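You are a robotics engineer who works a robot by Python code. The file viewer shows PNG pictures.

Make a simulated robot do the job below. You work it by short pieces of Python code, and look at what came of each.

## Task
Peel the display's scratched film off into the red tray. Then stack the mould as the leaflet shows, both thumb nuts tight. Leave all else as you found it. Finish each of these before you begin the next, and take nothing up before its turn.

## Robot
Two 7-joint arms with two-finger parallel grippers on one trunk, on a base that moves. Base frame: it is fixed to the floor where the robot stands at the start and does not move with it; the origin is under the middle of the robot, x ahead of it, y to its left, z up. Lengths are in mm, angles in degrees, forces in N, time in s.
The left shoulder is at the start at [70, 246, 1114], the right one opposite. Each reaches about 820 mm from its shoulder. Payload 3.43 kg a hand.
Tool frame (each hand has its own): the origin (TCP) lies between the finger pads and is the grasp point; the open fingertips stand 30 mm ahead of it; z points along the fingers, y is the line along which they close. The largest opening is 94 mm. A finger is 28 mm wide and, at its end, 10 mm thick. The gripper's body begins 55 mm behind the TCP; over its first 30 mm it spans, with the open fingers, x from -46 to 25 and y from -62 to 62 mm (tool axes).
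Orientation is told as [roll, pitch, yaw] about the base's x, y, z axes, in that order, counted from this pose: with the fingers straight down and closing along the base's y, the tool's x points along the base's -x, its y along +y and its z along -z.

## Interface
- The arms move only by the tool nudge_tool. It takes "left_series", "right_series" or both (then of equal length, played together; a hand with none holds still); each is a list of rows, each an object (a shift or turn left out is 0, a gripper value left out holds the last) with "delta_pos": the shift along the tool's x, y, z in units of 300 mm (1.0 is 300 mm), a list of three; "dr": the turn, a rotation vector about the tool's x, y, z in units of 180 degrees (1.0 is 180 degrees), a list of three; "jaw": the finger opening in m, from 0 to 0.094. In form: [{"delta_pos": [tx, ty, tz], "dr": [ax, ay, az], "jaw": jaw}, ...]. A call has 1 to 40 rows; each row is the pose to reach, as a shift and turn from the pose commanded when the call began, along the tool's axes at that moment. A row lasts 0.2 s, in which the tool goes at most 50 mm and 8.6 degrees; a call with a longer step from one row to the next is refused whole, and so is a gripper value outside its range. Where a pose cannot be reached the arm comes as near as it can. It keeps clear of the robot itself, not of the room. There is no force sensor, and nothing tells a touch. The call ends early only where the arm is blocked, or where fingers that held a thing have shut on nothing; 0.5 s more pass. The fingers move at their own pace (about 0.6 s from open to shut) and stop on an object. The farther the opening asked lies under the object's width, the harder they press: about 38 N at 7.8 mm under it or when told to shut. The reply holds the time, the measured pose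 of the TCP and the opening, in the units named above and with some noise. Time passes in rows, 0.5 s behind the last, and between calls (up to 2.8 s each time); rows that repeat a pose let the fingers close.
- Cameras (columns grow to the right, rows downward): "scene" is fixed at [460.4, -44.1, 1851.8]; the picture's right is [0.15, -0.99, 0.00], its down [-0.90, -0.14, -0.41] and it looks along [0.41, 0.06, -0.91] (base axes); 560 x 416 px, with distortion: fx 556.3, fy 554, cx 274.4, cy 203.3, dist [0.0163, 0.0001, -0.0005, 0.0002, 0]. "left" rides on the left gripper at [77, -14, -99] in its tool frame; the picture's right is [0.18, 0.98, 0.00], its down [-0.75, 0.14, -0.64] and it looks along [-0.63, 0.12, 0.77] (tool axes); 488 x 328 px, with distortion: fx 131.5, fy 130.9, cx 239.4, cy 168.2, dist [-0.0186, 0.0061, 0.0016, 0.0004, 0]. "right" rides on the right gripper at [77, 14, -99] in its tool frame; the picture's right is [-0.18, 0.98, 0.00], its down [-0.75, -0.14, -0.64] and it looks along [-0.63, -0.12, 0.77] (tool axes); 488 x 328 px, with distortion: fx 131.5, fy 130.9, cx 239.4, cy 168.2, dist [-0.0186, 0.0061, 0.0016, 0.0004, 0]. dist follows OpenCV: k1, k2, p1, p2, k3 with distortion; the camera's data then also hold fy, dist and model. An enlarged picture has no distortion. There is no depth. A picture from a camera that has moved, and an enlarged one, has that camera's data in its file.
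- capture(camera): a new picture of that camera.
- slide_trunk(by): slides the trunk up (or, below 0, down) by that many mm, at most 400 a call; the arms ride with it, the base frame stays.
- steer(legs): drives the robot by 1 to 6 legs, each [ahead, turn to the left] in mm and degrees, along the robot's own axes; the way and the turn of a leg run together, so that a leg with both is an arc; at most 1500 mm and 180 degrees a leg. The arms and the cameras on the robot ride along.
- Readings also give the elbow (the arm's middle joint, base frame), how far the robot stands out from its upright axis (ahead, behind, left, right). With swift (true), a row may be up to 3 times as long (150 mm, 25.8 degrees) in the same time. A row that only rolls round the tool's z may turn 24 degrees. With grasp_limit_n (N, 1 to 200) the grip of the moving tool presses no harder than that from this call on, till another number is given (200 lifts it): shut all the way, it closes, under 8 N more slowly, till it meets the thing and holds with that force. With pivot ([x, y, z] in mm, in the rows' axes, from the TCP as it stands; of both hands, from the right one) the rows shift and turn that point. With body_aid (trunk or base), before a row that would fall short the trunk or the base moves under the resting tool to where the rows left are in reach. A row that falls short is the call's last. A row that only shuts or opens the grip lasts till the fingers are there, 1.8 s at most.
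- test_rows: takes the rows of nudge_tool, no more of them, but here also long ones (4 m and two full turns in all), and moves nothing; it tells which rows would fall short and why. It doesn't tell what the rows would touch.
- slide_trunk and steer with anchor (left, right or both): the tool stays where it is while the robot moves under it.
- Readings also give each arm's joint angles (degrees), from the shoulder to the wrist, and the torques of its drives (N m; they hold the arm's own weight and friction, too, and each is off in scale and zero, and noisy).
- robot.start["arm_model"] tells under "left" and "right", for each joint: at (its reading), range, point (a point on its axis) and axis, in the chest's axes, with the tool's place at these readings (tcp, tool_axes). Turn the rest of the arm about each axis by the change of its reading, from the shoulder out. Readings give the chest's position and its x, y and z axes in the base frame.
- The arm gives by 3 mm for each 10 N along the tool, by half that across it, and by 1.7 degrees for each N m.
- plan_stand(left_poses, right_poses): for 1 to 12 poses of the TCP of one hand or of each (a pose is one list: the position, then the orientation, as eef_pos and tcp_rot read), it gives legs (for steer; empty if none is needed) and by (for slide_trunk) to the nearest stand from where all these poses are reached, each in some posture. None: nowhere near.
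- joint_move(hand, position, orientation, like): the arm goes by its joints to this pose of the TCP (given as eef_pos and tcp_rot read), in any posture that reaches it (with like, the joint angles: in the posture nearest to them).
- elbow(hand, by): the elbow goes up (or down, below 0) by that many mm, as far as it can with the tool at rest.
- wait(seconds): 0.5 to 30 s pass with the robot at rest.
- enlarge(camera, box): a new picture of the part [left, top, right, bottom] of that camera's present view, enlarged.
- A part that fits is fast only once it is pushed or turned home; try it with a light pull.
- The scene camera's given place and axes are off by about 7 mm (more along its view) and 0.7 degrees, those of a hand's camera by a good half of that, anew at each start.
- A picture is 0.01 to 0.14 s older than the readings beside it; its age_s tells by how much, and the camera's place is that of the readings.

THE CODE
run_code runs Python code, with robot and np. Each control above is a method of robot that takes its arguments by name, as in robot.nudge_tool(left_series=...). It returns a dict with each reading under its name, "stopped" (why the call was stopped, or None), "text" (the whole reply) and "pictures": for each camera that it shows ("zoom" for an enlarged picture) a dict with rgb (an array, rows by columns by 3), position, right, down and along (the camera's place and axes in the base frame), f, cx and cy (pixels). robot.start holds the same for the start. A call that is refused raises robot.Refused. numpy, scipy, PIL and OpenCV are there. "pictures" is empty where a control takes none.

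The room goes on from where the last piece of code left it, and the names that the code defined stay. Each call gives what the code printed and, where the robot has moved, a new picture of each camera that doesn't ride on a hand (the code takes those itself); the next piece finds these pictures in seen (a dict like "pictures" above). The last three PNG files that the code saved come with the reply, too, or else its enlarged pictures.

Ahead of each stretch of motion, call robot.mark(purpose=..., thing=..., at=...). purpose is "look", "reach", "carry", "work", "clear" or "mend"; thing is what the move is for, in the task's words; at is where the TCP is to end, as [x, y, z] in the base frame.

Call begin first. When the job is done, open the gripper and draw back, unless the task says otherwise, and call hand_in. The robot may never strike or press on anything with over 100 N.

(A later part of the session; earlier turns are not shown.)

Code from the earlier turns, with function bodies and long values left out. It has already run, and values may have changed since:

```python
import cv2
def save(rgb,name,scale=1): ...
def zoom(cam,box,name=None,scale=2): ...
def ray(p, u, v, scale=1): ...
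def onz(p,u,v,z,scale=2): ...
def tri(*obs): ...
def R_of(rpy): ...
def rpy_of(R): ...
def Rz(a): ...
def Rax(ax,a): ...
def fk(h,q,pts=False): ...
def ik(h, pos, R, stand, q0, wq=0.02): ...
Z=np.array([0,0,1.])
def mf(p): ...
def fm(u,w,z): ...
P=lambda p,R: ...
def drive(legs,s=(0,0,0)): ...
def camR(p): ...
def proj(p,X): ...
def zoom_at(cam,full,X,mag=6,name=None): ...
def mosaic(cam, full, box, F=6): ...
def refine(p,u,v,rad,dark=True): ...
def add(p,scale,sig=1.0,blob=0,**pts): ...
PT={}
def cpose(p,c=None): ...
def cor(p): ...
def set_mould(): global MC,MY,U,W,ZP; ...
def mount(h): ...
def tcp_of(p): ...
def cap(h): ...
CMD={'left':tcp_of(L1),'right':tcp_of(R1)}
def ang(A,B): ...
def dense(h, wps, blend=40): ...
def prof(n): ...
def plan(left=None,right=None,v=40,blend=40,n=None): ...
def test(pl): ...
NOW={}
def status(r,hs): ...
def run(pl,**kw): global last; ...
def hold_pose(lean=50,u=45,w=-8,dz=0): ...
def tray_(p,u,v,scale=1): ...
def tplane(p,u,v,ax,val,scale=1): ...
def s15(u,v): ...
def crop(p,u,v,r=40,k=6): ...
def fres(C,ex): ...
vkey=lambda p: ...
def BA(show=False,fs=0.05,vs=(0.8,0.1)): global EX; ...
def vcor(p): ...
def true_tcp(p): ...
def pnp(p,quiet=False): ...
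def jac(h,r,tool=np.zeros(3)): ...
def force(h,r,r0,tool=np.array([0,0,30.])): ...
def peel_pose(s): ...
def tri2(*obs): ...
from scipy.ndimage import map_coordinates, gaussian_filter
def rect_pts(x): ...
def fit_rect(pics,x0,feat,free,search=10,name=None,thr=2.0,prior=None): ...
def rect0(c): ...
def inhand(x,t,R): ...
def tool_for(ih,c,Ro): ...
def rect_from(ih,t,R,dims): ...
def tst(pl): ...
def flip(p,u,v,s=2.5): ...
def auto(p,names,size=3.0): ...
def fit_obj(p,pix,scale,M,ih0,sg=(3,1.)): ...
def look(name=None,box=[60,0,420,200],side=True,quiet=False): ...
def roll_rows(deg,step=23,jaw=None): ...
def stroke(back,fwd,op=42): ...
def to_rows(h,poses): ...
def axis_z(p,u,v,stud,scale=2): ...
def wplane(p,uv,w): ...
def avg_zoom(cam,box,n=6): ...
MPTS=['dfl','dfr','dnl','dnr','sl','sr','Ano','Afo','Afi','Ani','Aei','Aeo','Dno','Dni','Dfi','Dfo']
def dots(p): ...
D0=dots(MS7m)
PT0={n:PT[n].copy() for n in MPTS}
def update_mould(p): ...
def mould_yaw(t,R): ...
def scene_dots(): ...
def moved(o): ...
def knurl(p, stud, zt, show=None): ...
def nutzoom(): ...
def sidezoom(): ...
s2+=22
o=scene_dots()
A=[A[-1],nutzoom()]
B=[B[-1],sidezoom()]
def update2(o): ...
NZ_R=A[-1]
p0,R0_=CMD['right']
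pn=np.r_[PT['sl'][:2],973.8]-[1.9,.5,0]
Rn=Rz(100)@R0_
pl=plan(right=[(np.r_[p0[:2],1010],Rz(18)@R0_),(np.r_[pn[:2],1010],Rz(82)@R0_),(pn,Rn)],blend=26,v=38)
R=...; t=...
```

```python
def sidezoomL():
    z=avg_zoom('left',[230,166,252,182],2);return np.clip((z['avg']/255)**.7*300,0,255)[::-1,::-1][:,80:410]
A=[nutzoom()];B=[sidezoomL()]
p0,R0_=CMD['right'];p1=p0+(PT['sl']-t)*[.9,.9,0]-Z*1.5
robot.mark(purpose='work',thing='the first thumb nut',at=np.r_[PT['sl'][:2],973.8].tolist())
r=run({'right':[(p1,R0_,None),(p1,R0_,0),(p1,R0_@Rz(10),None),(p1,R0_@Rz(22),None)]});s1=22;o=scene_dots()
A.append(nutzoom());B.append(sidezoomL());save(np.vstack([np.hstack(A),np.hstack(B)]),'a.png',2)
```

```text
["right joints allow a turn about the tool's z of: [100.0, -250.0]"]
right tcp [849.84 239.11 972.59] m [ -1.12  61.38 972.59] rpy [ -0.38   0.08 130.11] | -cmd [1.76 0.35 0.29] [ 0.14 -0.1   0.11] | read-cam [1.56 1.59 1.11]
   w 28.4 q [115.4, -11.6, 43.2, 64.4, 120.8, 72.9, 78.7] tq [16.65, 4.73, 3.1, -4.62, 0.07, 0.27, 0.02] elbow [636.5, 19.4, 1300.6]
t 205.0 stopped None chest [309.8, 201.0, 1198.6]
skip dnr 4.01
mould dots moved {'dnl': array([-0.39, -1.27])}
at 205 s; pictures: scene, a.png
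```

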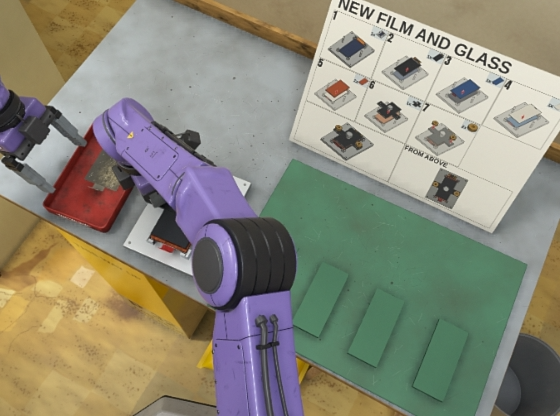

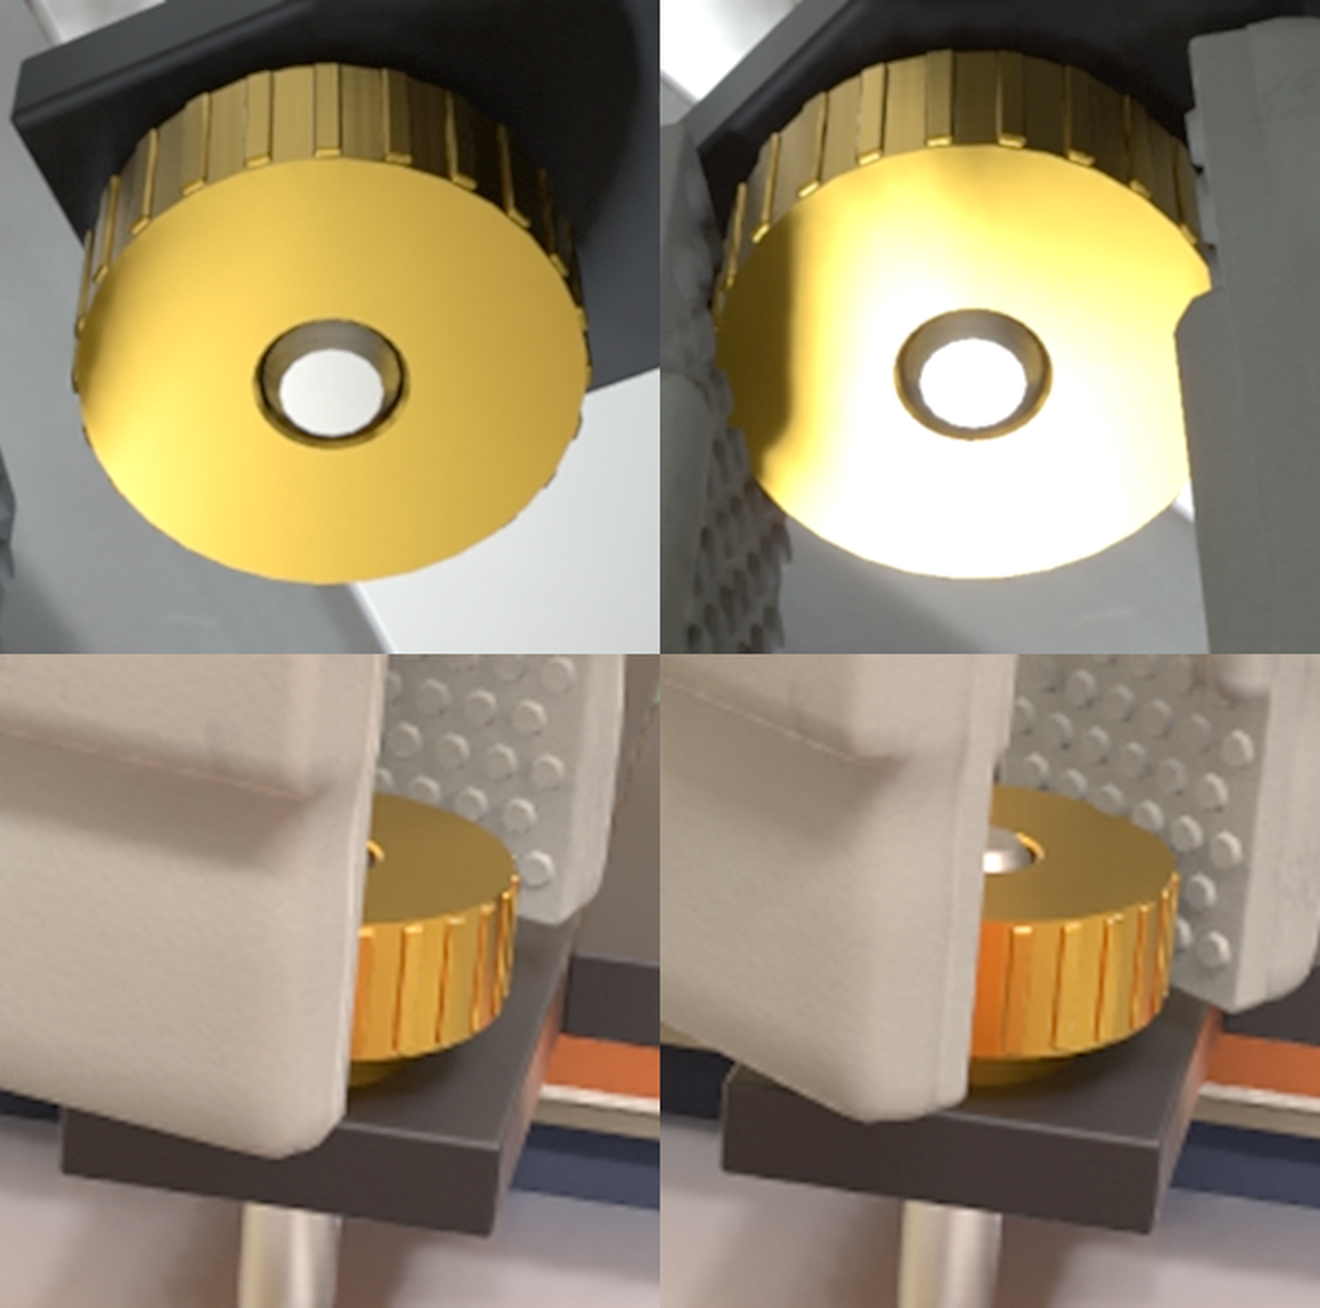

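```python
r=run({'right':roll_rows(23,step=12)});s1+=23;o=scene_dots()
A=[A[-1],nutzoom()];B=[B[-1],sidezoomL()];save(np.vstack([np.hstack(A),np.hstack(B)]),'a.png',2)
```

```text
["right joints allow a turn about the tool's z of: [70.0, -270.0]"]
right tcp [851.01 238.61 972.47] m [  0.14  61.19 972.47] rpy [ -0.4   -0.05 107.65] | -cmd [ 2.93 -0.15  0.17] [ 0.12 -0.12  0.65] | read-cam [-0.31  1.79  1.13]
   w 29.0 q [117.0, -13.3, 40.2, 64.4, 125.6, 71.3, 99.8] tq [16.28, 4.29, 2.96, -4.42, 0.31, 0.63, 0.27] elbow [633.6, 29.9, 1302.5]
t 205.9 stopped None chest [310.1, 200.9, 1198.9]
skip dnr 4.34
mould dots moved {'dnl': array([-0.39, -1.27])}
at 206 s; pictures: scene, a.png
```

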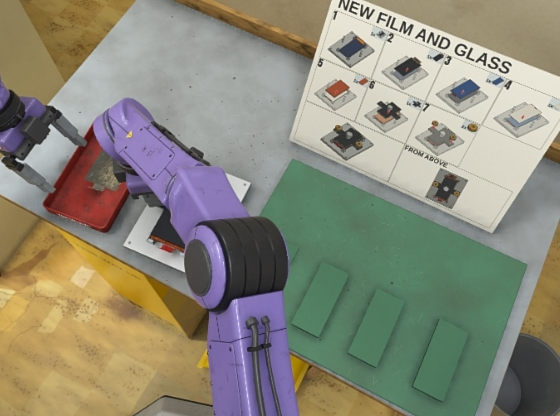

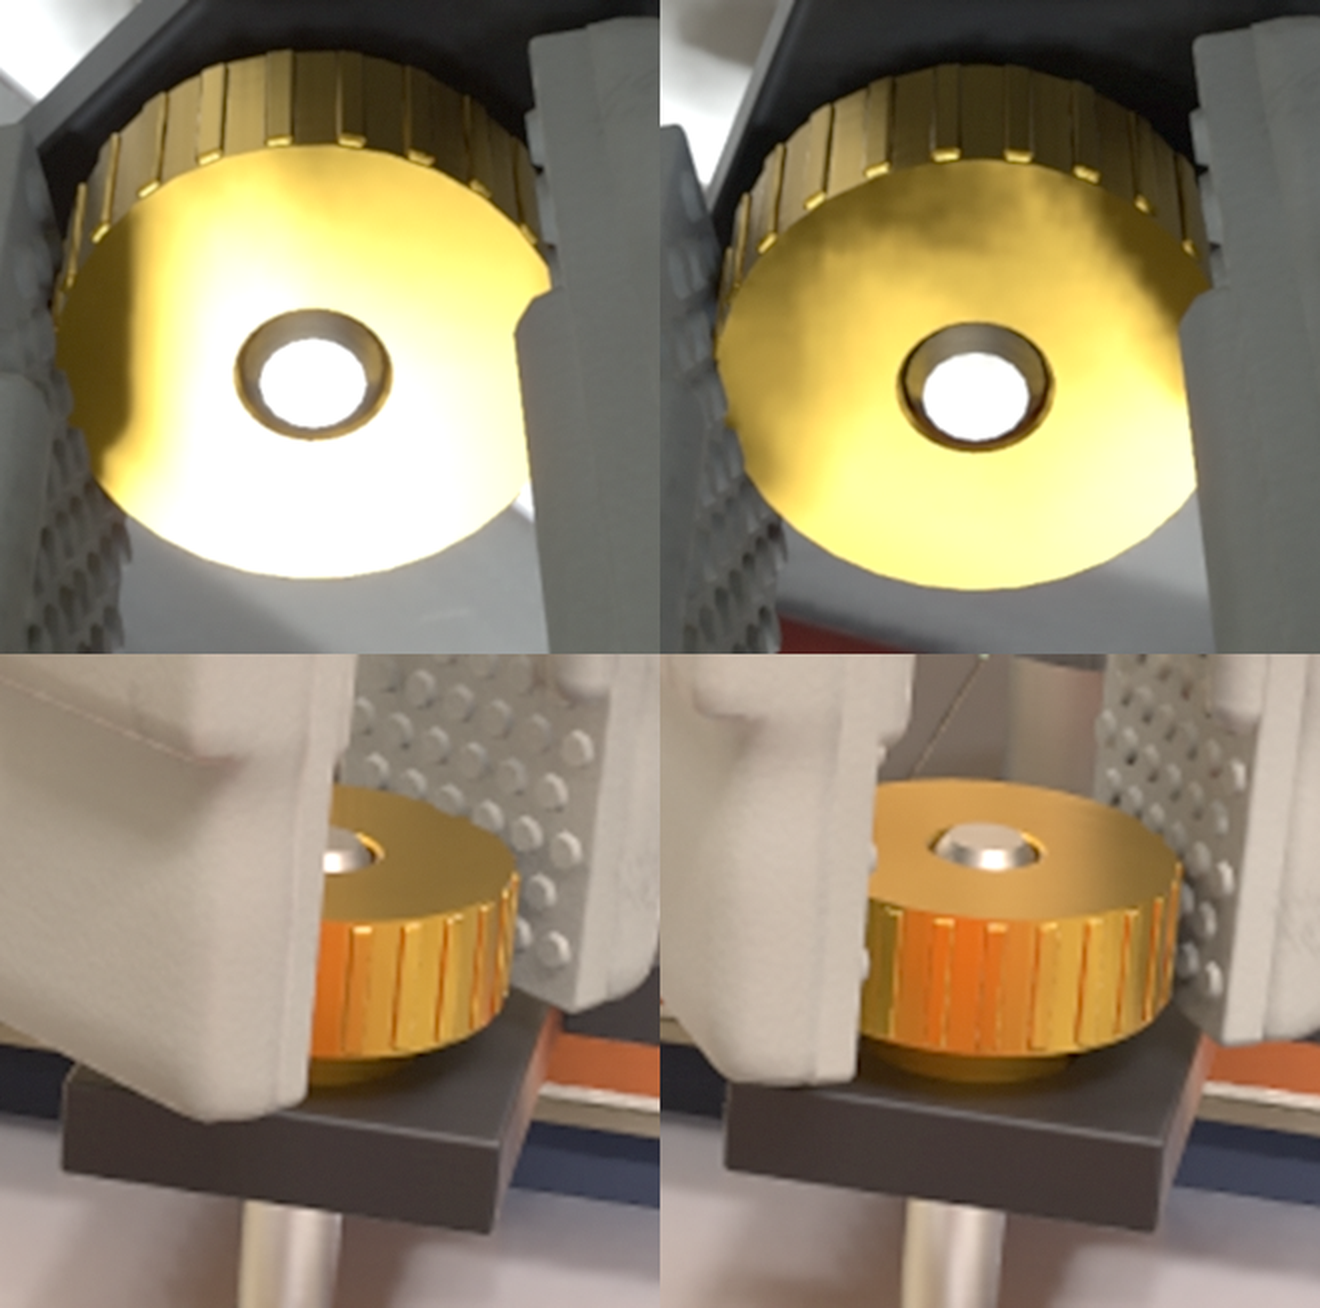

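```python
def hz():
    z=avg_zoom('left',[236,174,246,181],4);return np.clip((z['avg']/255)**.7*280,0,255)[::-1,::-1]
H=[hz()]
pl={'right':roll_rows(52,step=14)}
if tst(pl):
    r=run(pl);s1+=52;o=scene_dots()
    H.append(hz());save(np.vstack(H),'b.png',2)
    A=[A[-1],nutzoom()];B=[B[-1],sidezoomL()];save(np.vstack([np.hstack(A),np.hstack(B)]),'a.png',2)
```

```text
every row is in reach
["right joints allow a turn about the tool's z of: [20.0, -330.0]"]
right tcp [849.97 238.78 972.7 ] m [ -0.9  61.1 972.7] rpy [-0.18 -0.26 55.6 ] | -cmd [1.9  0.02 0.4 ] [ 0.06 -0.05  0.6 ] | read-cam [0.43 1.22 0.5 ]
   w 27.9 q [117.8, -14.6, 38.1, 64.3, 128.9, 70.3, 151.0] tq [16.31, 3.37, 3.91, -4.16, 0.64, 0.45, 0.31] elbow [623.1, 33.3, 1311.4]
t 207.5 stopped None chest [311.4, 200.2, 1199.8]
skip dnr 4.14
mould dots moved {'dnl': array([-0.4 , -1.27])}
at 207 s; pictures: scene, b.png, a.png
```

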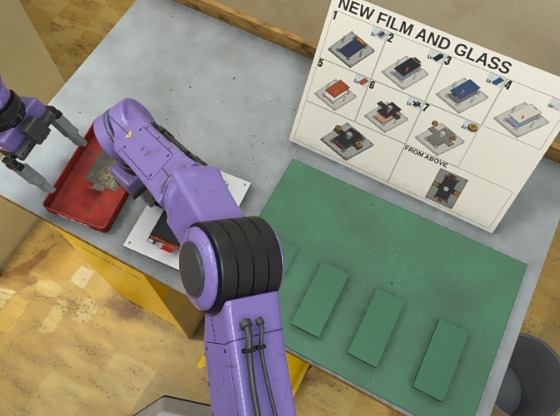

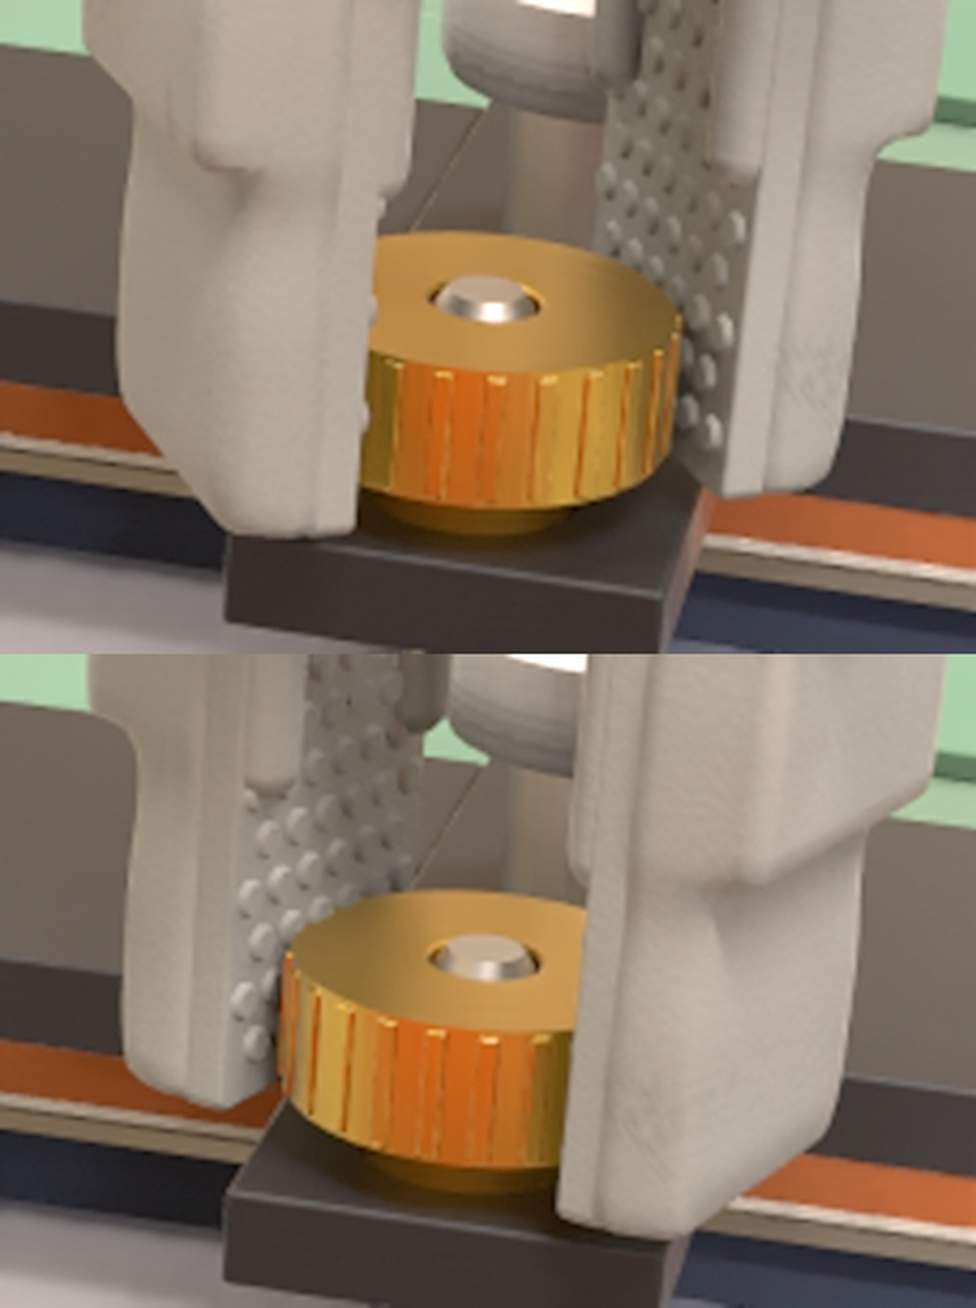

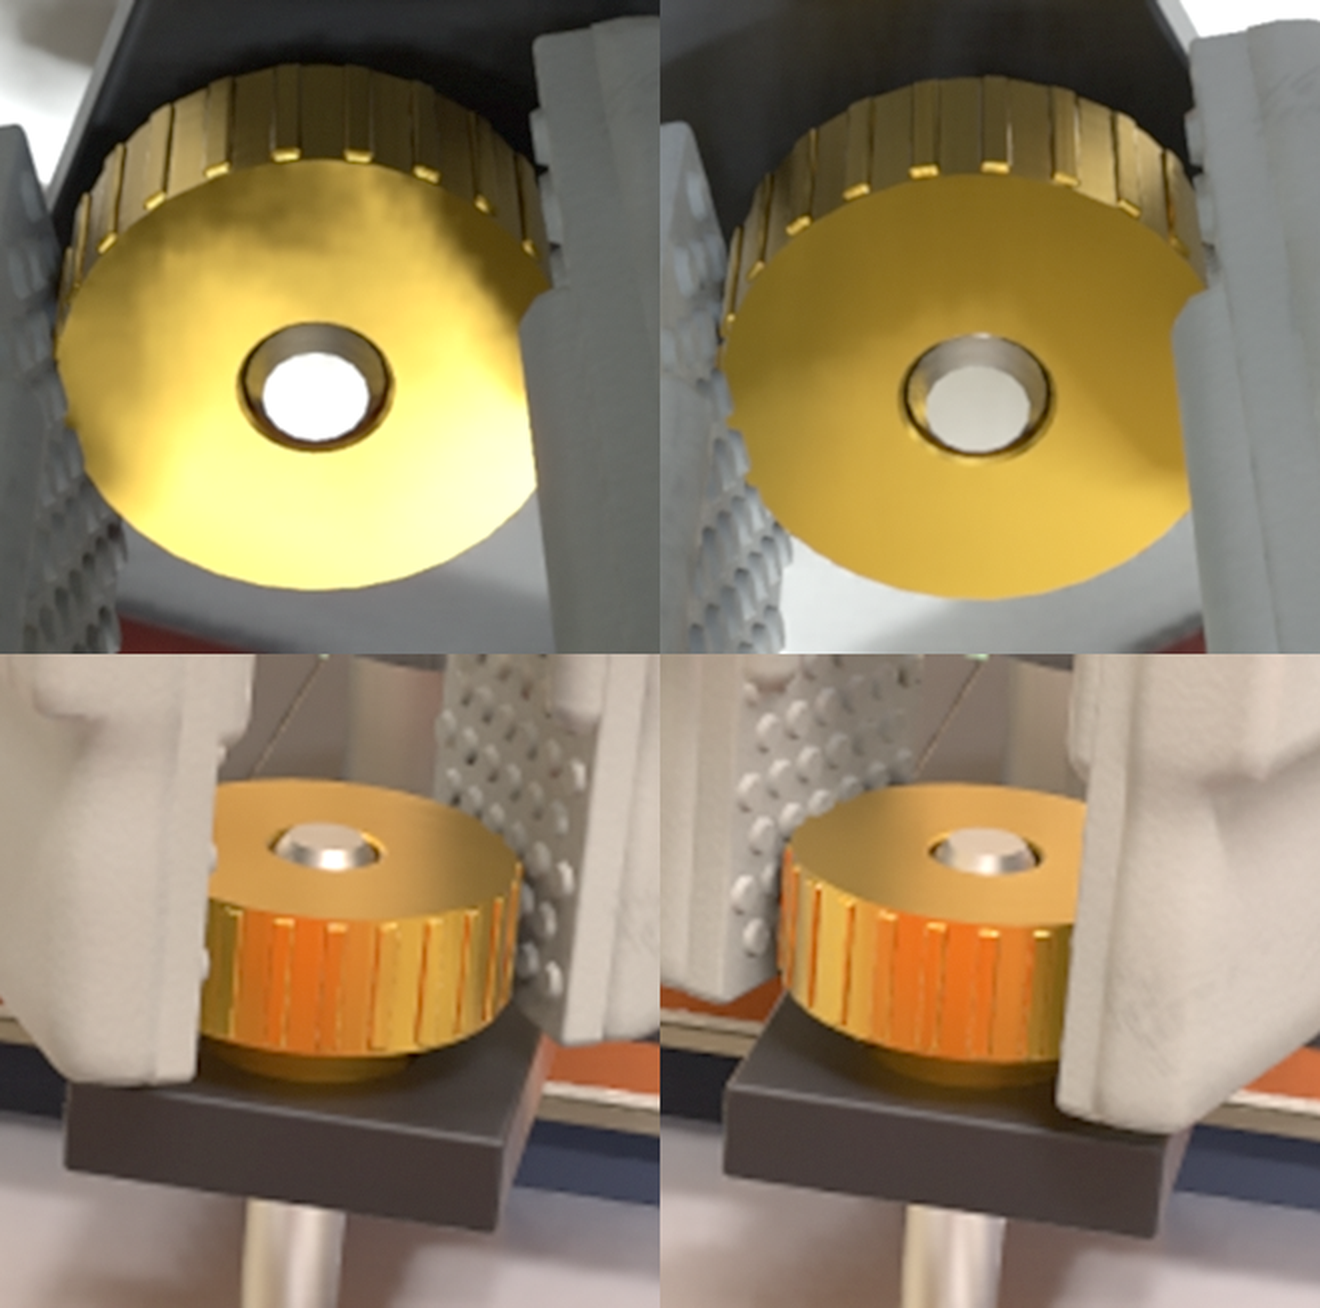

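```python
def edge_y(im,x0,x1,y0,y1,ch):
    f=ch(im);out=[]
    for x in range(x0,x1):
        d=np.abs(np.gradient(gaussian_filter(f[:,x],.7)))[y0:y1];k=d.argmax();a=max(0,k-2);w=d[a:k+3];out.append(y0+a+(w*np.arange(len(w))).sum()/w.sum())
    return np.mean(out)
yb=lambda a:a[...,0]-a[...,2]
for im,dy in zip(H,(0,3)):
    st_=edge_y(im,239,249,133+dy,142+dy,yb);back=edge_y(im,222,250,111+dy,122+dy,yb);bar=edge_y(im,190,260,275+dy,298+dy,lambda a:a.mean(2))
    print('stud back edge',round(st_,2),'nut back edge',round(back,2),'diff mm',round((back-st_)/6.0,3))
```

```text
stud back edge 137.34 nut back edge 115.55 diff mm -3.631
stud back edge 139.98 nut back edge 117.92 diff mm -3.677
at 207 s; pictures: none, as the robot has not moved
```

```python
def ell(im,c,rx,ry,f,angs,span):
    g=gaussian_filter(f(im),.7);P=[]
    for a in np.radians(angs):
        s=np.arange(-span,span,.1);n=np.array([np.cos(a),np.sin(a)]);p=np.array(c)+[rx*n[0],ry*n[1]]+s[:,None]*n
        v=map_coordinates(g,[p[:,1],p[:,0]],order=3);P.append(p[np.abs(np.gradient(v)).argmax()])
    return np.array(P)
for name,im,c in(('right',NZ_R,(157.3,192)),('left',A[-1],(158.8,204))):
    Ps=ell(im,c,26,21.5,lambda a:a[...,2],np.arange(0,360,6),3);e=cv2.fitEllipse(Ps.astype('float32'))
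    Pr=ell(im,(c[0],c[1]-10.5),129,106.5,yb,np.arange(70,111,2),4)
    print(name,np.round(e[0],2),np.round(e[1],1),'far rim minus stud centre, px',round(Pr[:,1].mean()-e[0][1],2))
```

```text
right [156.97 191.58] [44.1 52. ] far rim minus stud centre, px 94.82
left [158.21 204.27] [43.3 52.3] far rim minus stud centre, px 92.41
at 207 s; pictures: none, as the robot has not moved
```

```python
p0,R0_=CMD['right']
robot.mark(purpose='clear',thing='the first thumb nut',at=p0.tolist())
r=run({'right':[(p0,R0_,44)]})
pn=np.r_[PT['sr'][:2],973.3]-[2.4,1.5,0];Rn=Rz(95)@R0_
pl=plan(right=[(np.r_[p0[:2],1010],Rz(18)@R0_),(np.r_[pn[:2],1010],Rz(77)@R0_),(pn,Rn)],blend=26,v=38)
if tst(pl):
    robot.mark(purpose='reach',thing='the second thumb nut',at=np.r_[PT['sr'][:2],973.3].tolist())
    r=run(pl)
    t,R,zn,zl=look(side=True);e=R.T@(PT['sr']-t);print('stud in tool',e)
    if np.abs(e[:2]).max()<2.5 and e[2]>15.5:
        A=[nutzoom()];B=[sidezoom()];y_a=rpy_of(R)[2]
        p0,R0_=CMD['right'];p1=p0+(PT['sr']-t)*[.9,.9,0];pre=[(p1,R0_,None)]
        if np.abs(e[:2]).max()<.7: p1=p0;pre=[]
        robot.mark(purpose='work',thing='the second thumb nut',at=np.r_[PT['sr'][:2],973.3].tolist())
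        r=run({'right':pre+[(p1,R0_,0)]+[(p1,R_,None) for _,R_,_ in roll_rows(52,step=14)]});o=scene_dots()
        A.append(nutzoom());B.append(sidezoom());save(np.vstack([np.hstack(A),np.hstack(B)]),'a.png',2)
        t,R,zn,zl=look(side=True);print('hand turned',y_a-rpy_of(R)[2])
```

```text
["right joints allow a turn about the tool's z of: [20.0, -330.0]"]
right tcp [850.03 239.49 972.08] m [ -1.02  61.79 972.08] rpy [-0.18 -0.25 55.11] | -cmd [ 1.96  0.73 -0.22] [ 0.06 -0.04  0.11] | read-cam [0.47 0.01 0.12]
   w 44.3 q [117.7, -14.7, 38.0, 64.2, 129.0, 70.3, 151.5] tq [16.62, 4.88, 3.28, -5.75, 0.06, -0.08, -0.06] elbow [623.1, 33.3, 1311.4]
t 208.2 stopped None chest [311.1, 200.4, 1199.7]
every row is in reach
["right joints allow a turn about the tool's z of: [130.0, -230.0]"]
right tcp [819.1  117.9  974.01] m [ -0.41 -63.67 974.01] rpy [ -0.26  -0.48 150.03] | -cmd [1.58 0.05 0.71] [0.22 0.22 0.03] | read-cam [0.2  1.7  1.29]
   w 44.3 q [123.1, 10.4, 42.1, 90.9, 112.7, 65.0, 62.8] tq [15.64, 2.3, 5.77, -3.88, -0.07, 0.08, -0.04] elbow [621.5, -91.0, 1338.3]
t 211.8 stopped None chest [310.9, 201.0, 1198.9]
right 2 rms 0.06 true [819.28 118.46 974.53] [ -0.37 -63.08 974.53] [ -0.31  -0.48 150.07] true-cmd [1.77 0.61 1.23] [0.27 0.2  0.06]
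['dfl', 'dfr']
stud in tool [ 0.26 -0.99 18.6 ]
["right joints allow a turn about the tool's z of: [80.0, -290.0]"]
right tcp [820.35 119.63 973.69] m [  0.37 -61.68 973.69] rpy [ 0.11 -0.53 97.99] | -cmd [2.27 0.97 0.39] [ 0.27  0.12 -0.01] | read-cam [-0.25  0.17 -0.19]
   w 28.4 q [125.8, 6.8, 37.7, 90.7, 120.1, 61.5, 112.5] tq [15.87, 3.31, 4.38, -4.68, -0.05, 0.15, 0.11] elbow [619.7, -71.4, 1350.4]
t 213.8 stopped None chest [310.8, 201.5, 1199.2]
mould dots moved {'dnl': array([-0.39, -1.22]), 'dnr': array([ 0.34, -1.16])}
right 4 rms 2.69 true [820.07 119.   973.8 ] [  0.25 -62.35 973.8 ] [ 0.1  -0.56 98.14] true-cmd [1.99 0.35 0.5 ] [0.3  0.11 0.14]
['dfl', 'dfr', 'dnl', 'dnr']
hand turned 51.9296178131592
at 214 s; pictures: scene, a.png, b.png
```

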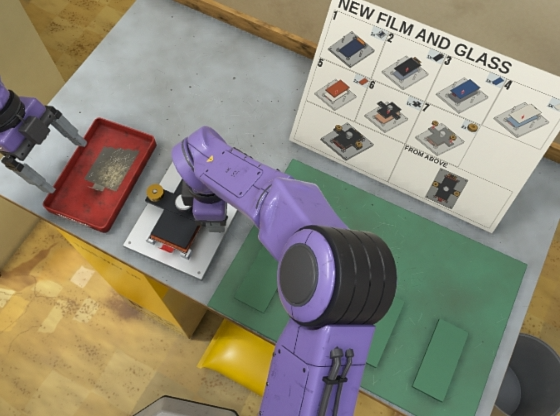

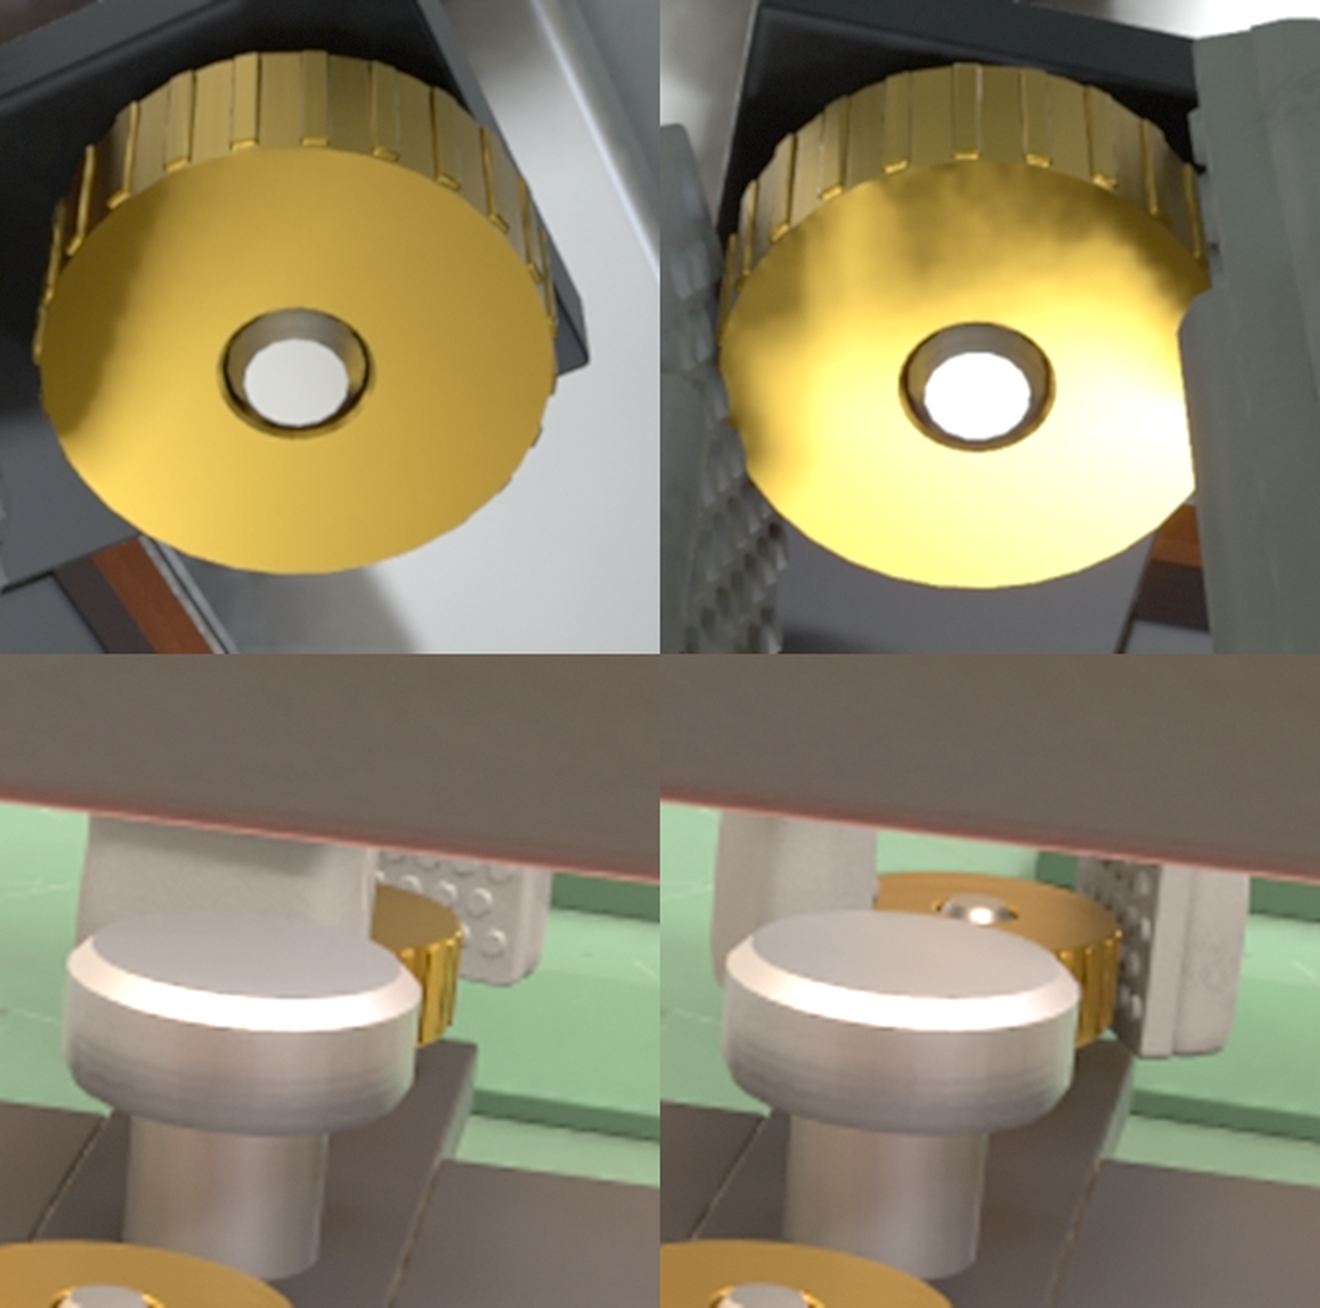

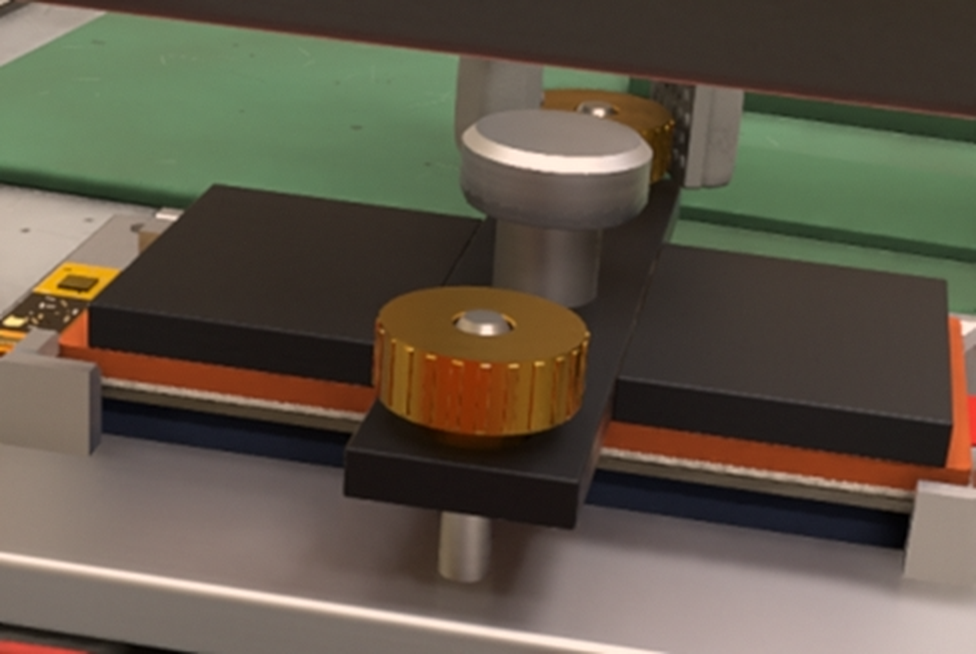

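```python
p0,R0_=CMD['right'];pe=np.array([770,-70,1060.])
robot.mark(purpose='clear',thing='the second thumb nut',at=pe.tolist())
pl=plan(right=[(p0+Z*50,R0_),(pe,R0_)],blend=40,v=38)
pl['right']=[(p0,R0_,46)]+[(p,R,(94 if p[2]>1024 else None)) for p,R,_ in pl['right']]
if tst(pl):
    r=run(pl)
    S=cap('scene');MSF=mosaic('scene',S,[35,105,260,285]);save(MSF['rgb'],'a.png',1.)
    MLF=mosaic('left',cap('left'),[195,145,285,200]);save(MLF['rgb'][::-1,::-1],'b.png',2.5)
    z=zoom_at('right',NOW['right'],fm(0,0,935),2.5,'c.png')
```

```text
every row is in reach
["right joints allow a turn about the tool's z of: [100.0, -270.0]"]
right tcp [ 772.54  -71.59 1060.48] m [   2.13 -258.77 1060.48] rpy [-0.07 -0.49 98.09] | -cmd [ 2.54 -1.59  0.48] [ 0.26 -0.06  0.09] | read-cam [ 1.56  1.69 -0.58]
   w 94.0 q [150.9, 34.8, 21.8, 110.1, 113.2, 70.5, 93.6] tq [13.19, -3.59, 5.24, -3.96, -0.01, 0.09, -0.09] elbow [506.4, -209.2, 1401.6]
t 216.9 stopped None chest [310.9, 201.0, 1199.2]
at 217 s; pictures: scene, a.png, b.png, c.png
```

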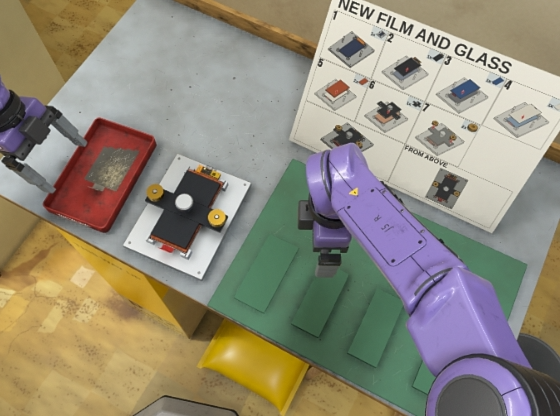

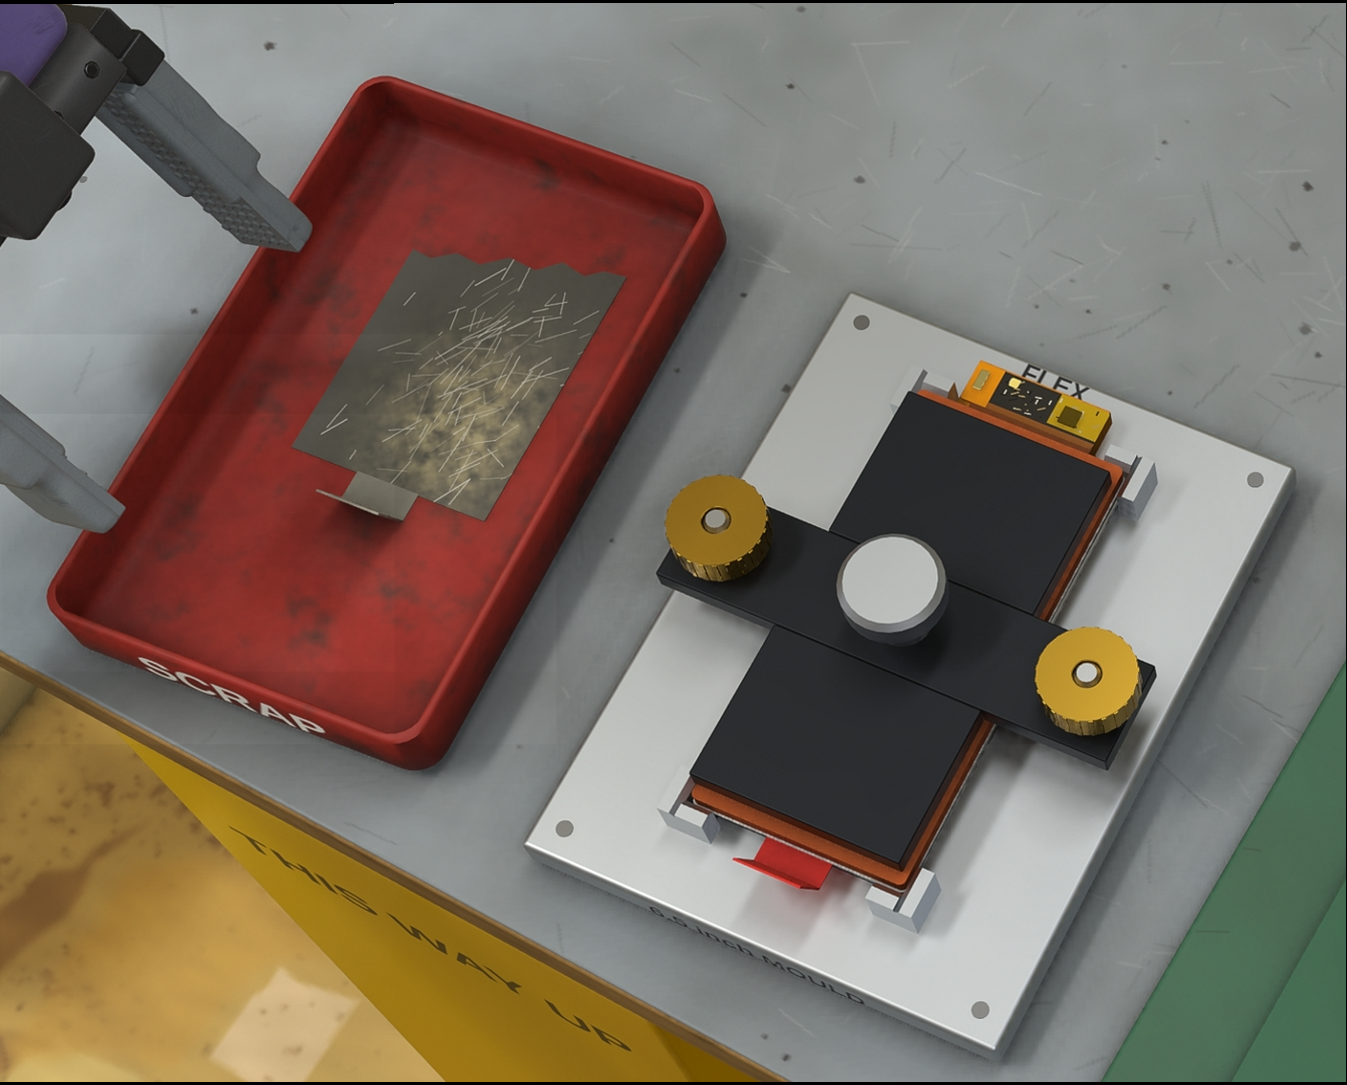

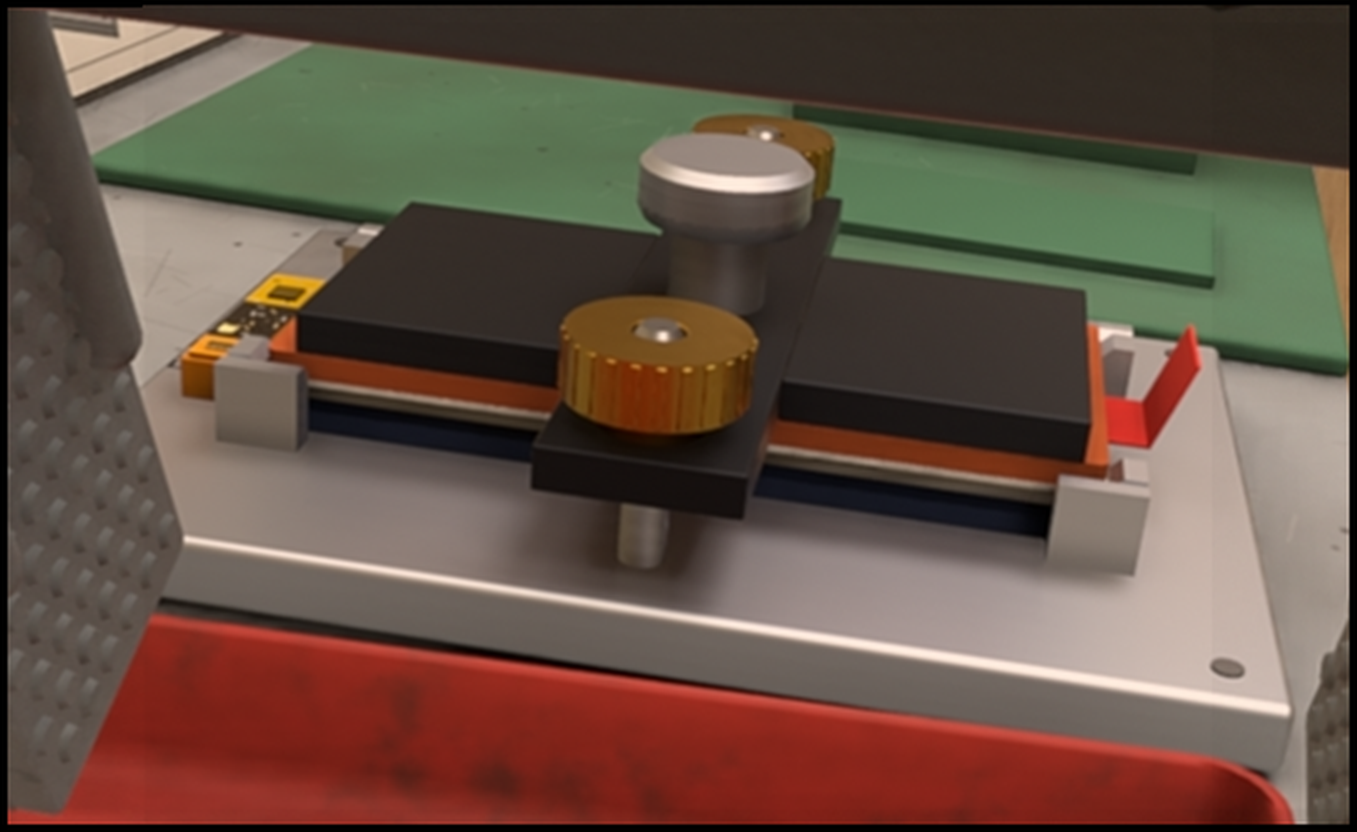

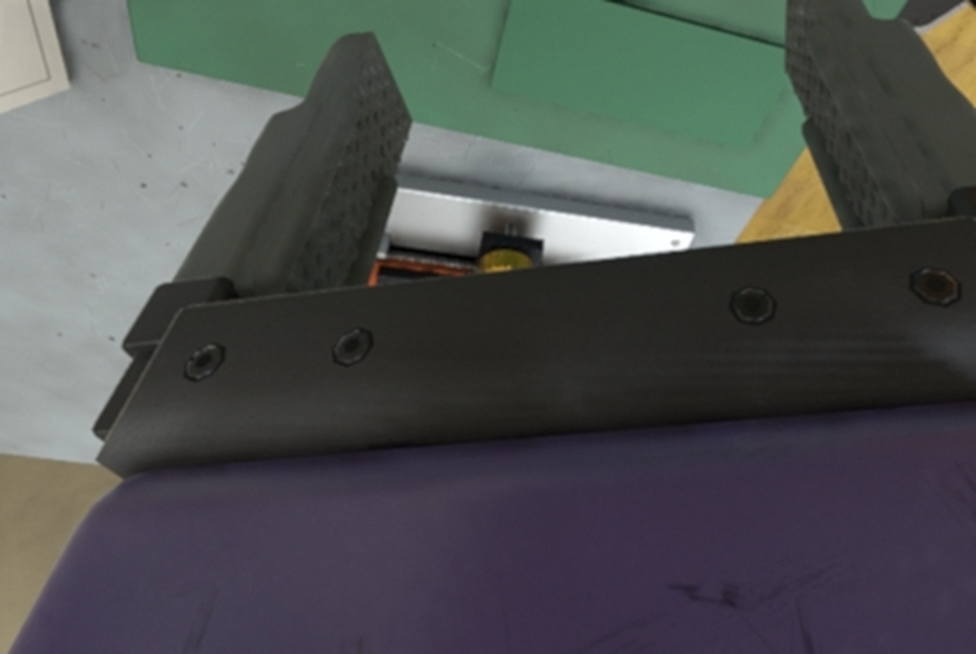

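Request:
hand_in()

```text
Handed in.
```

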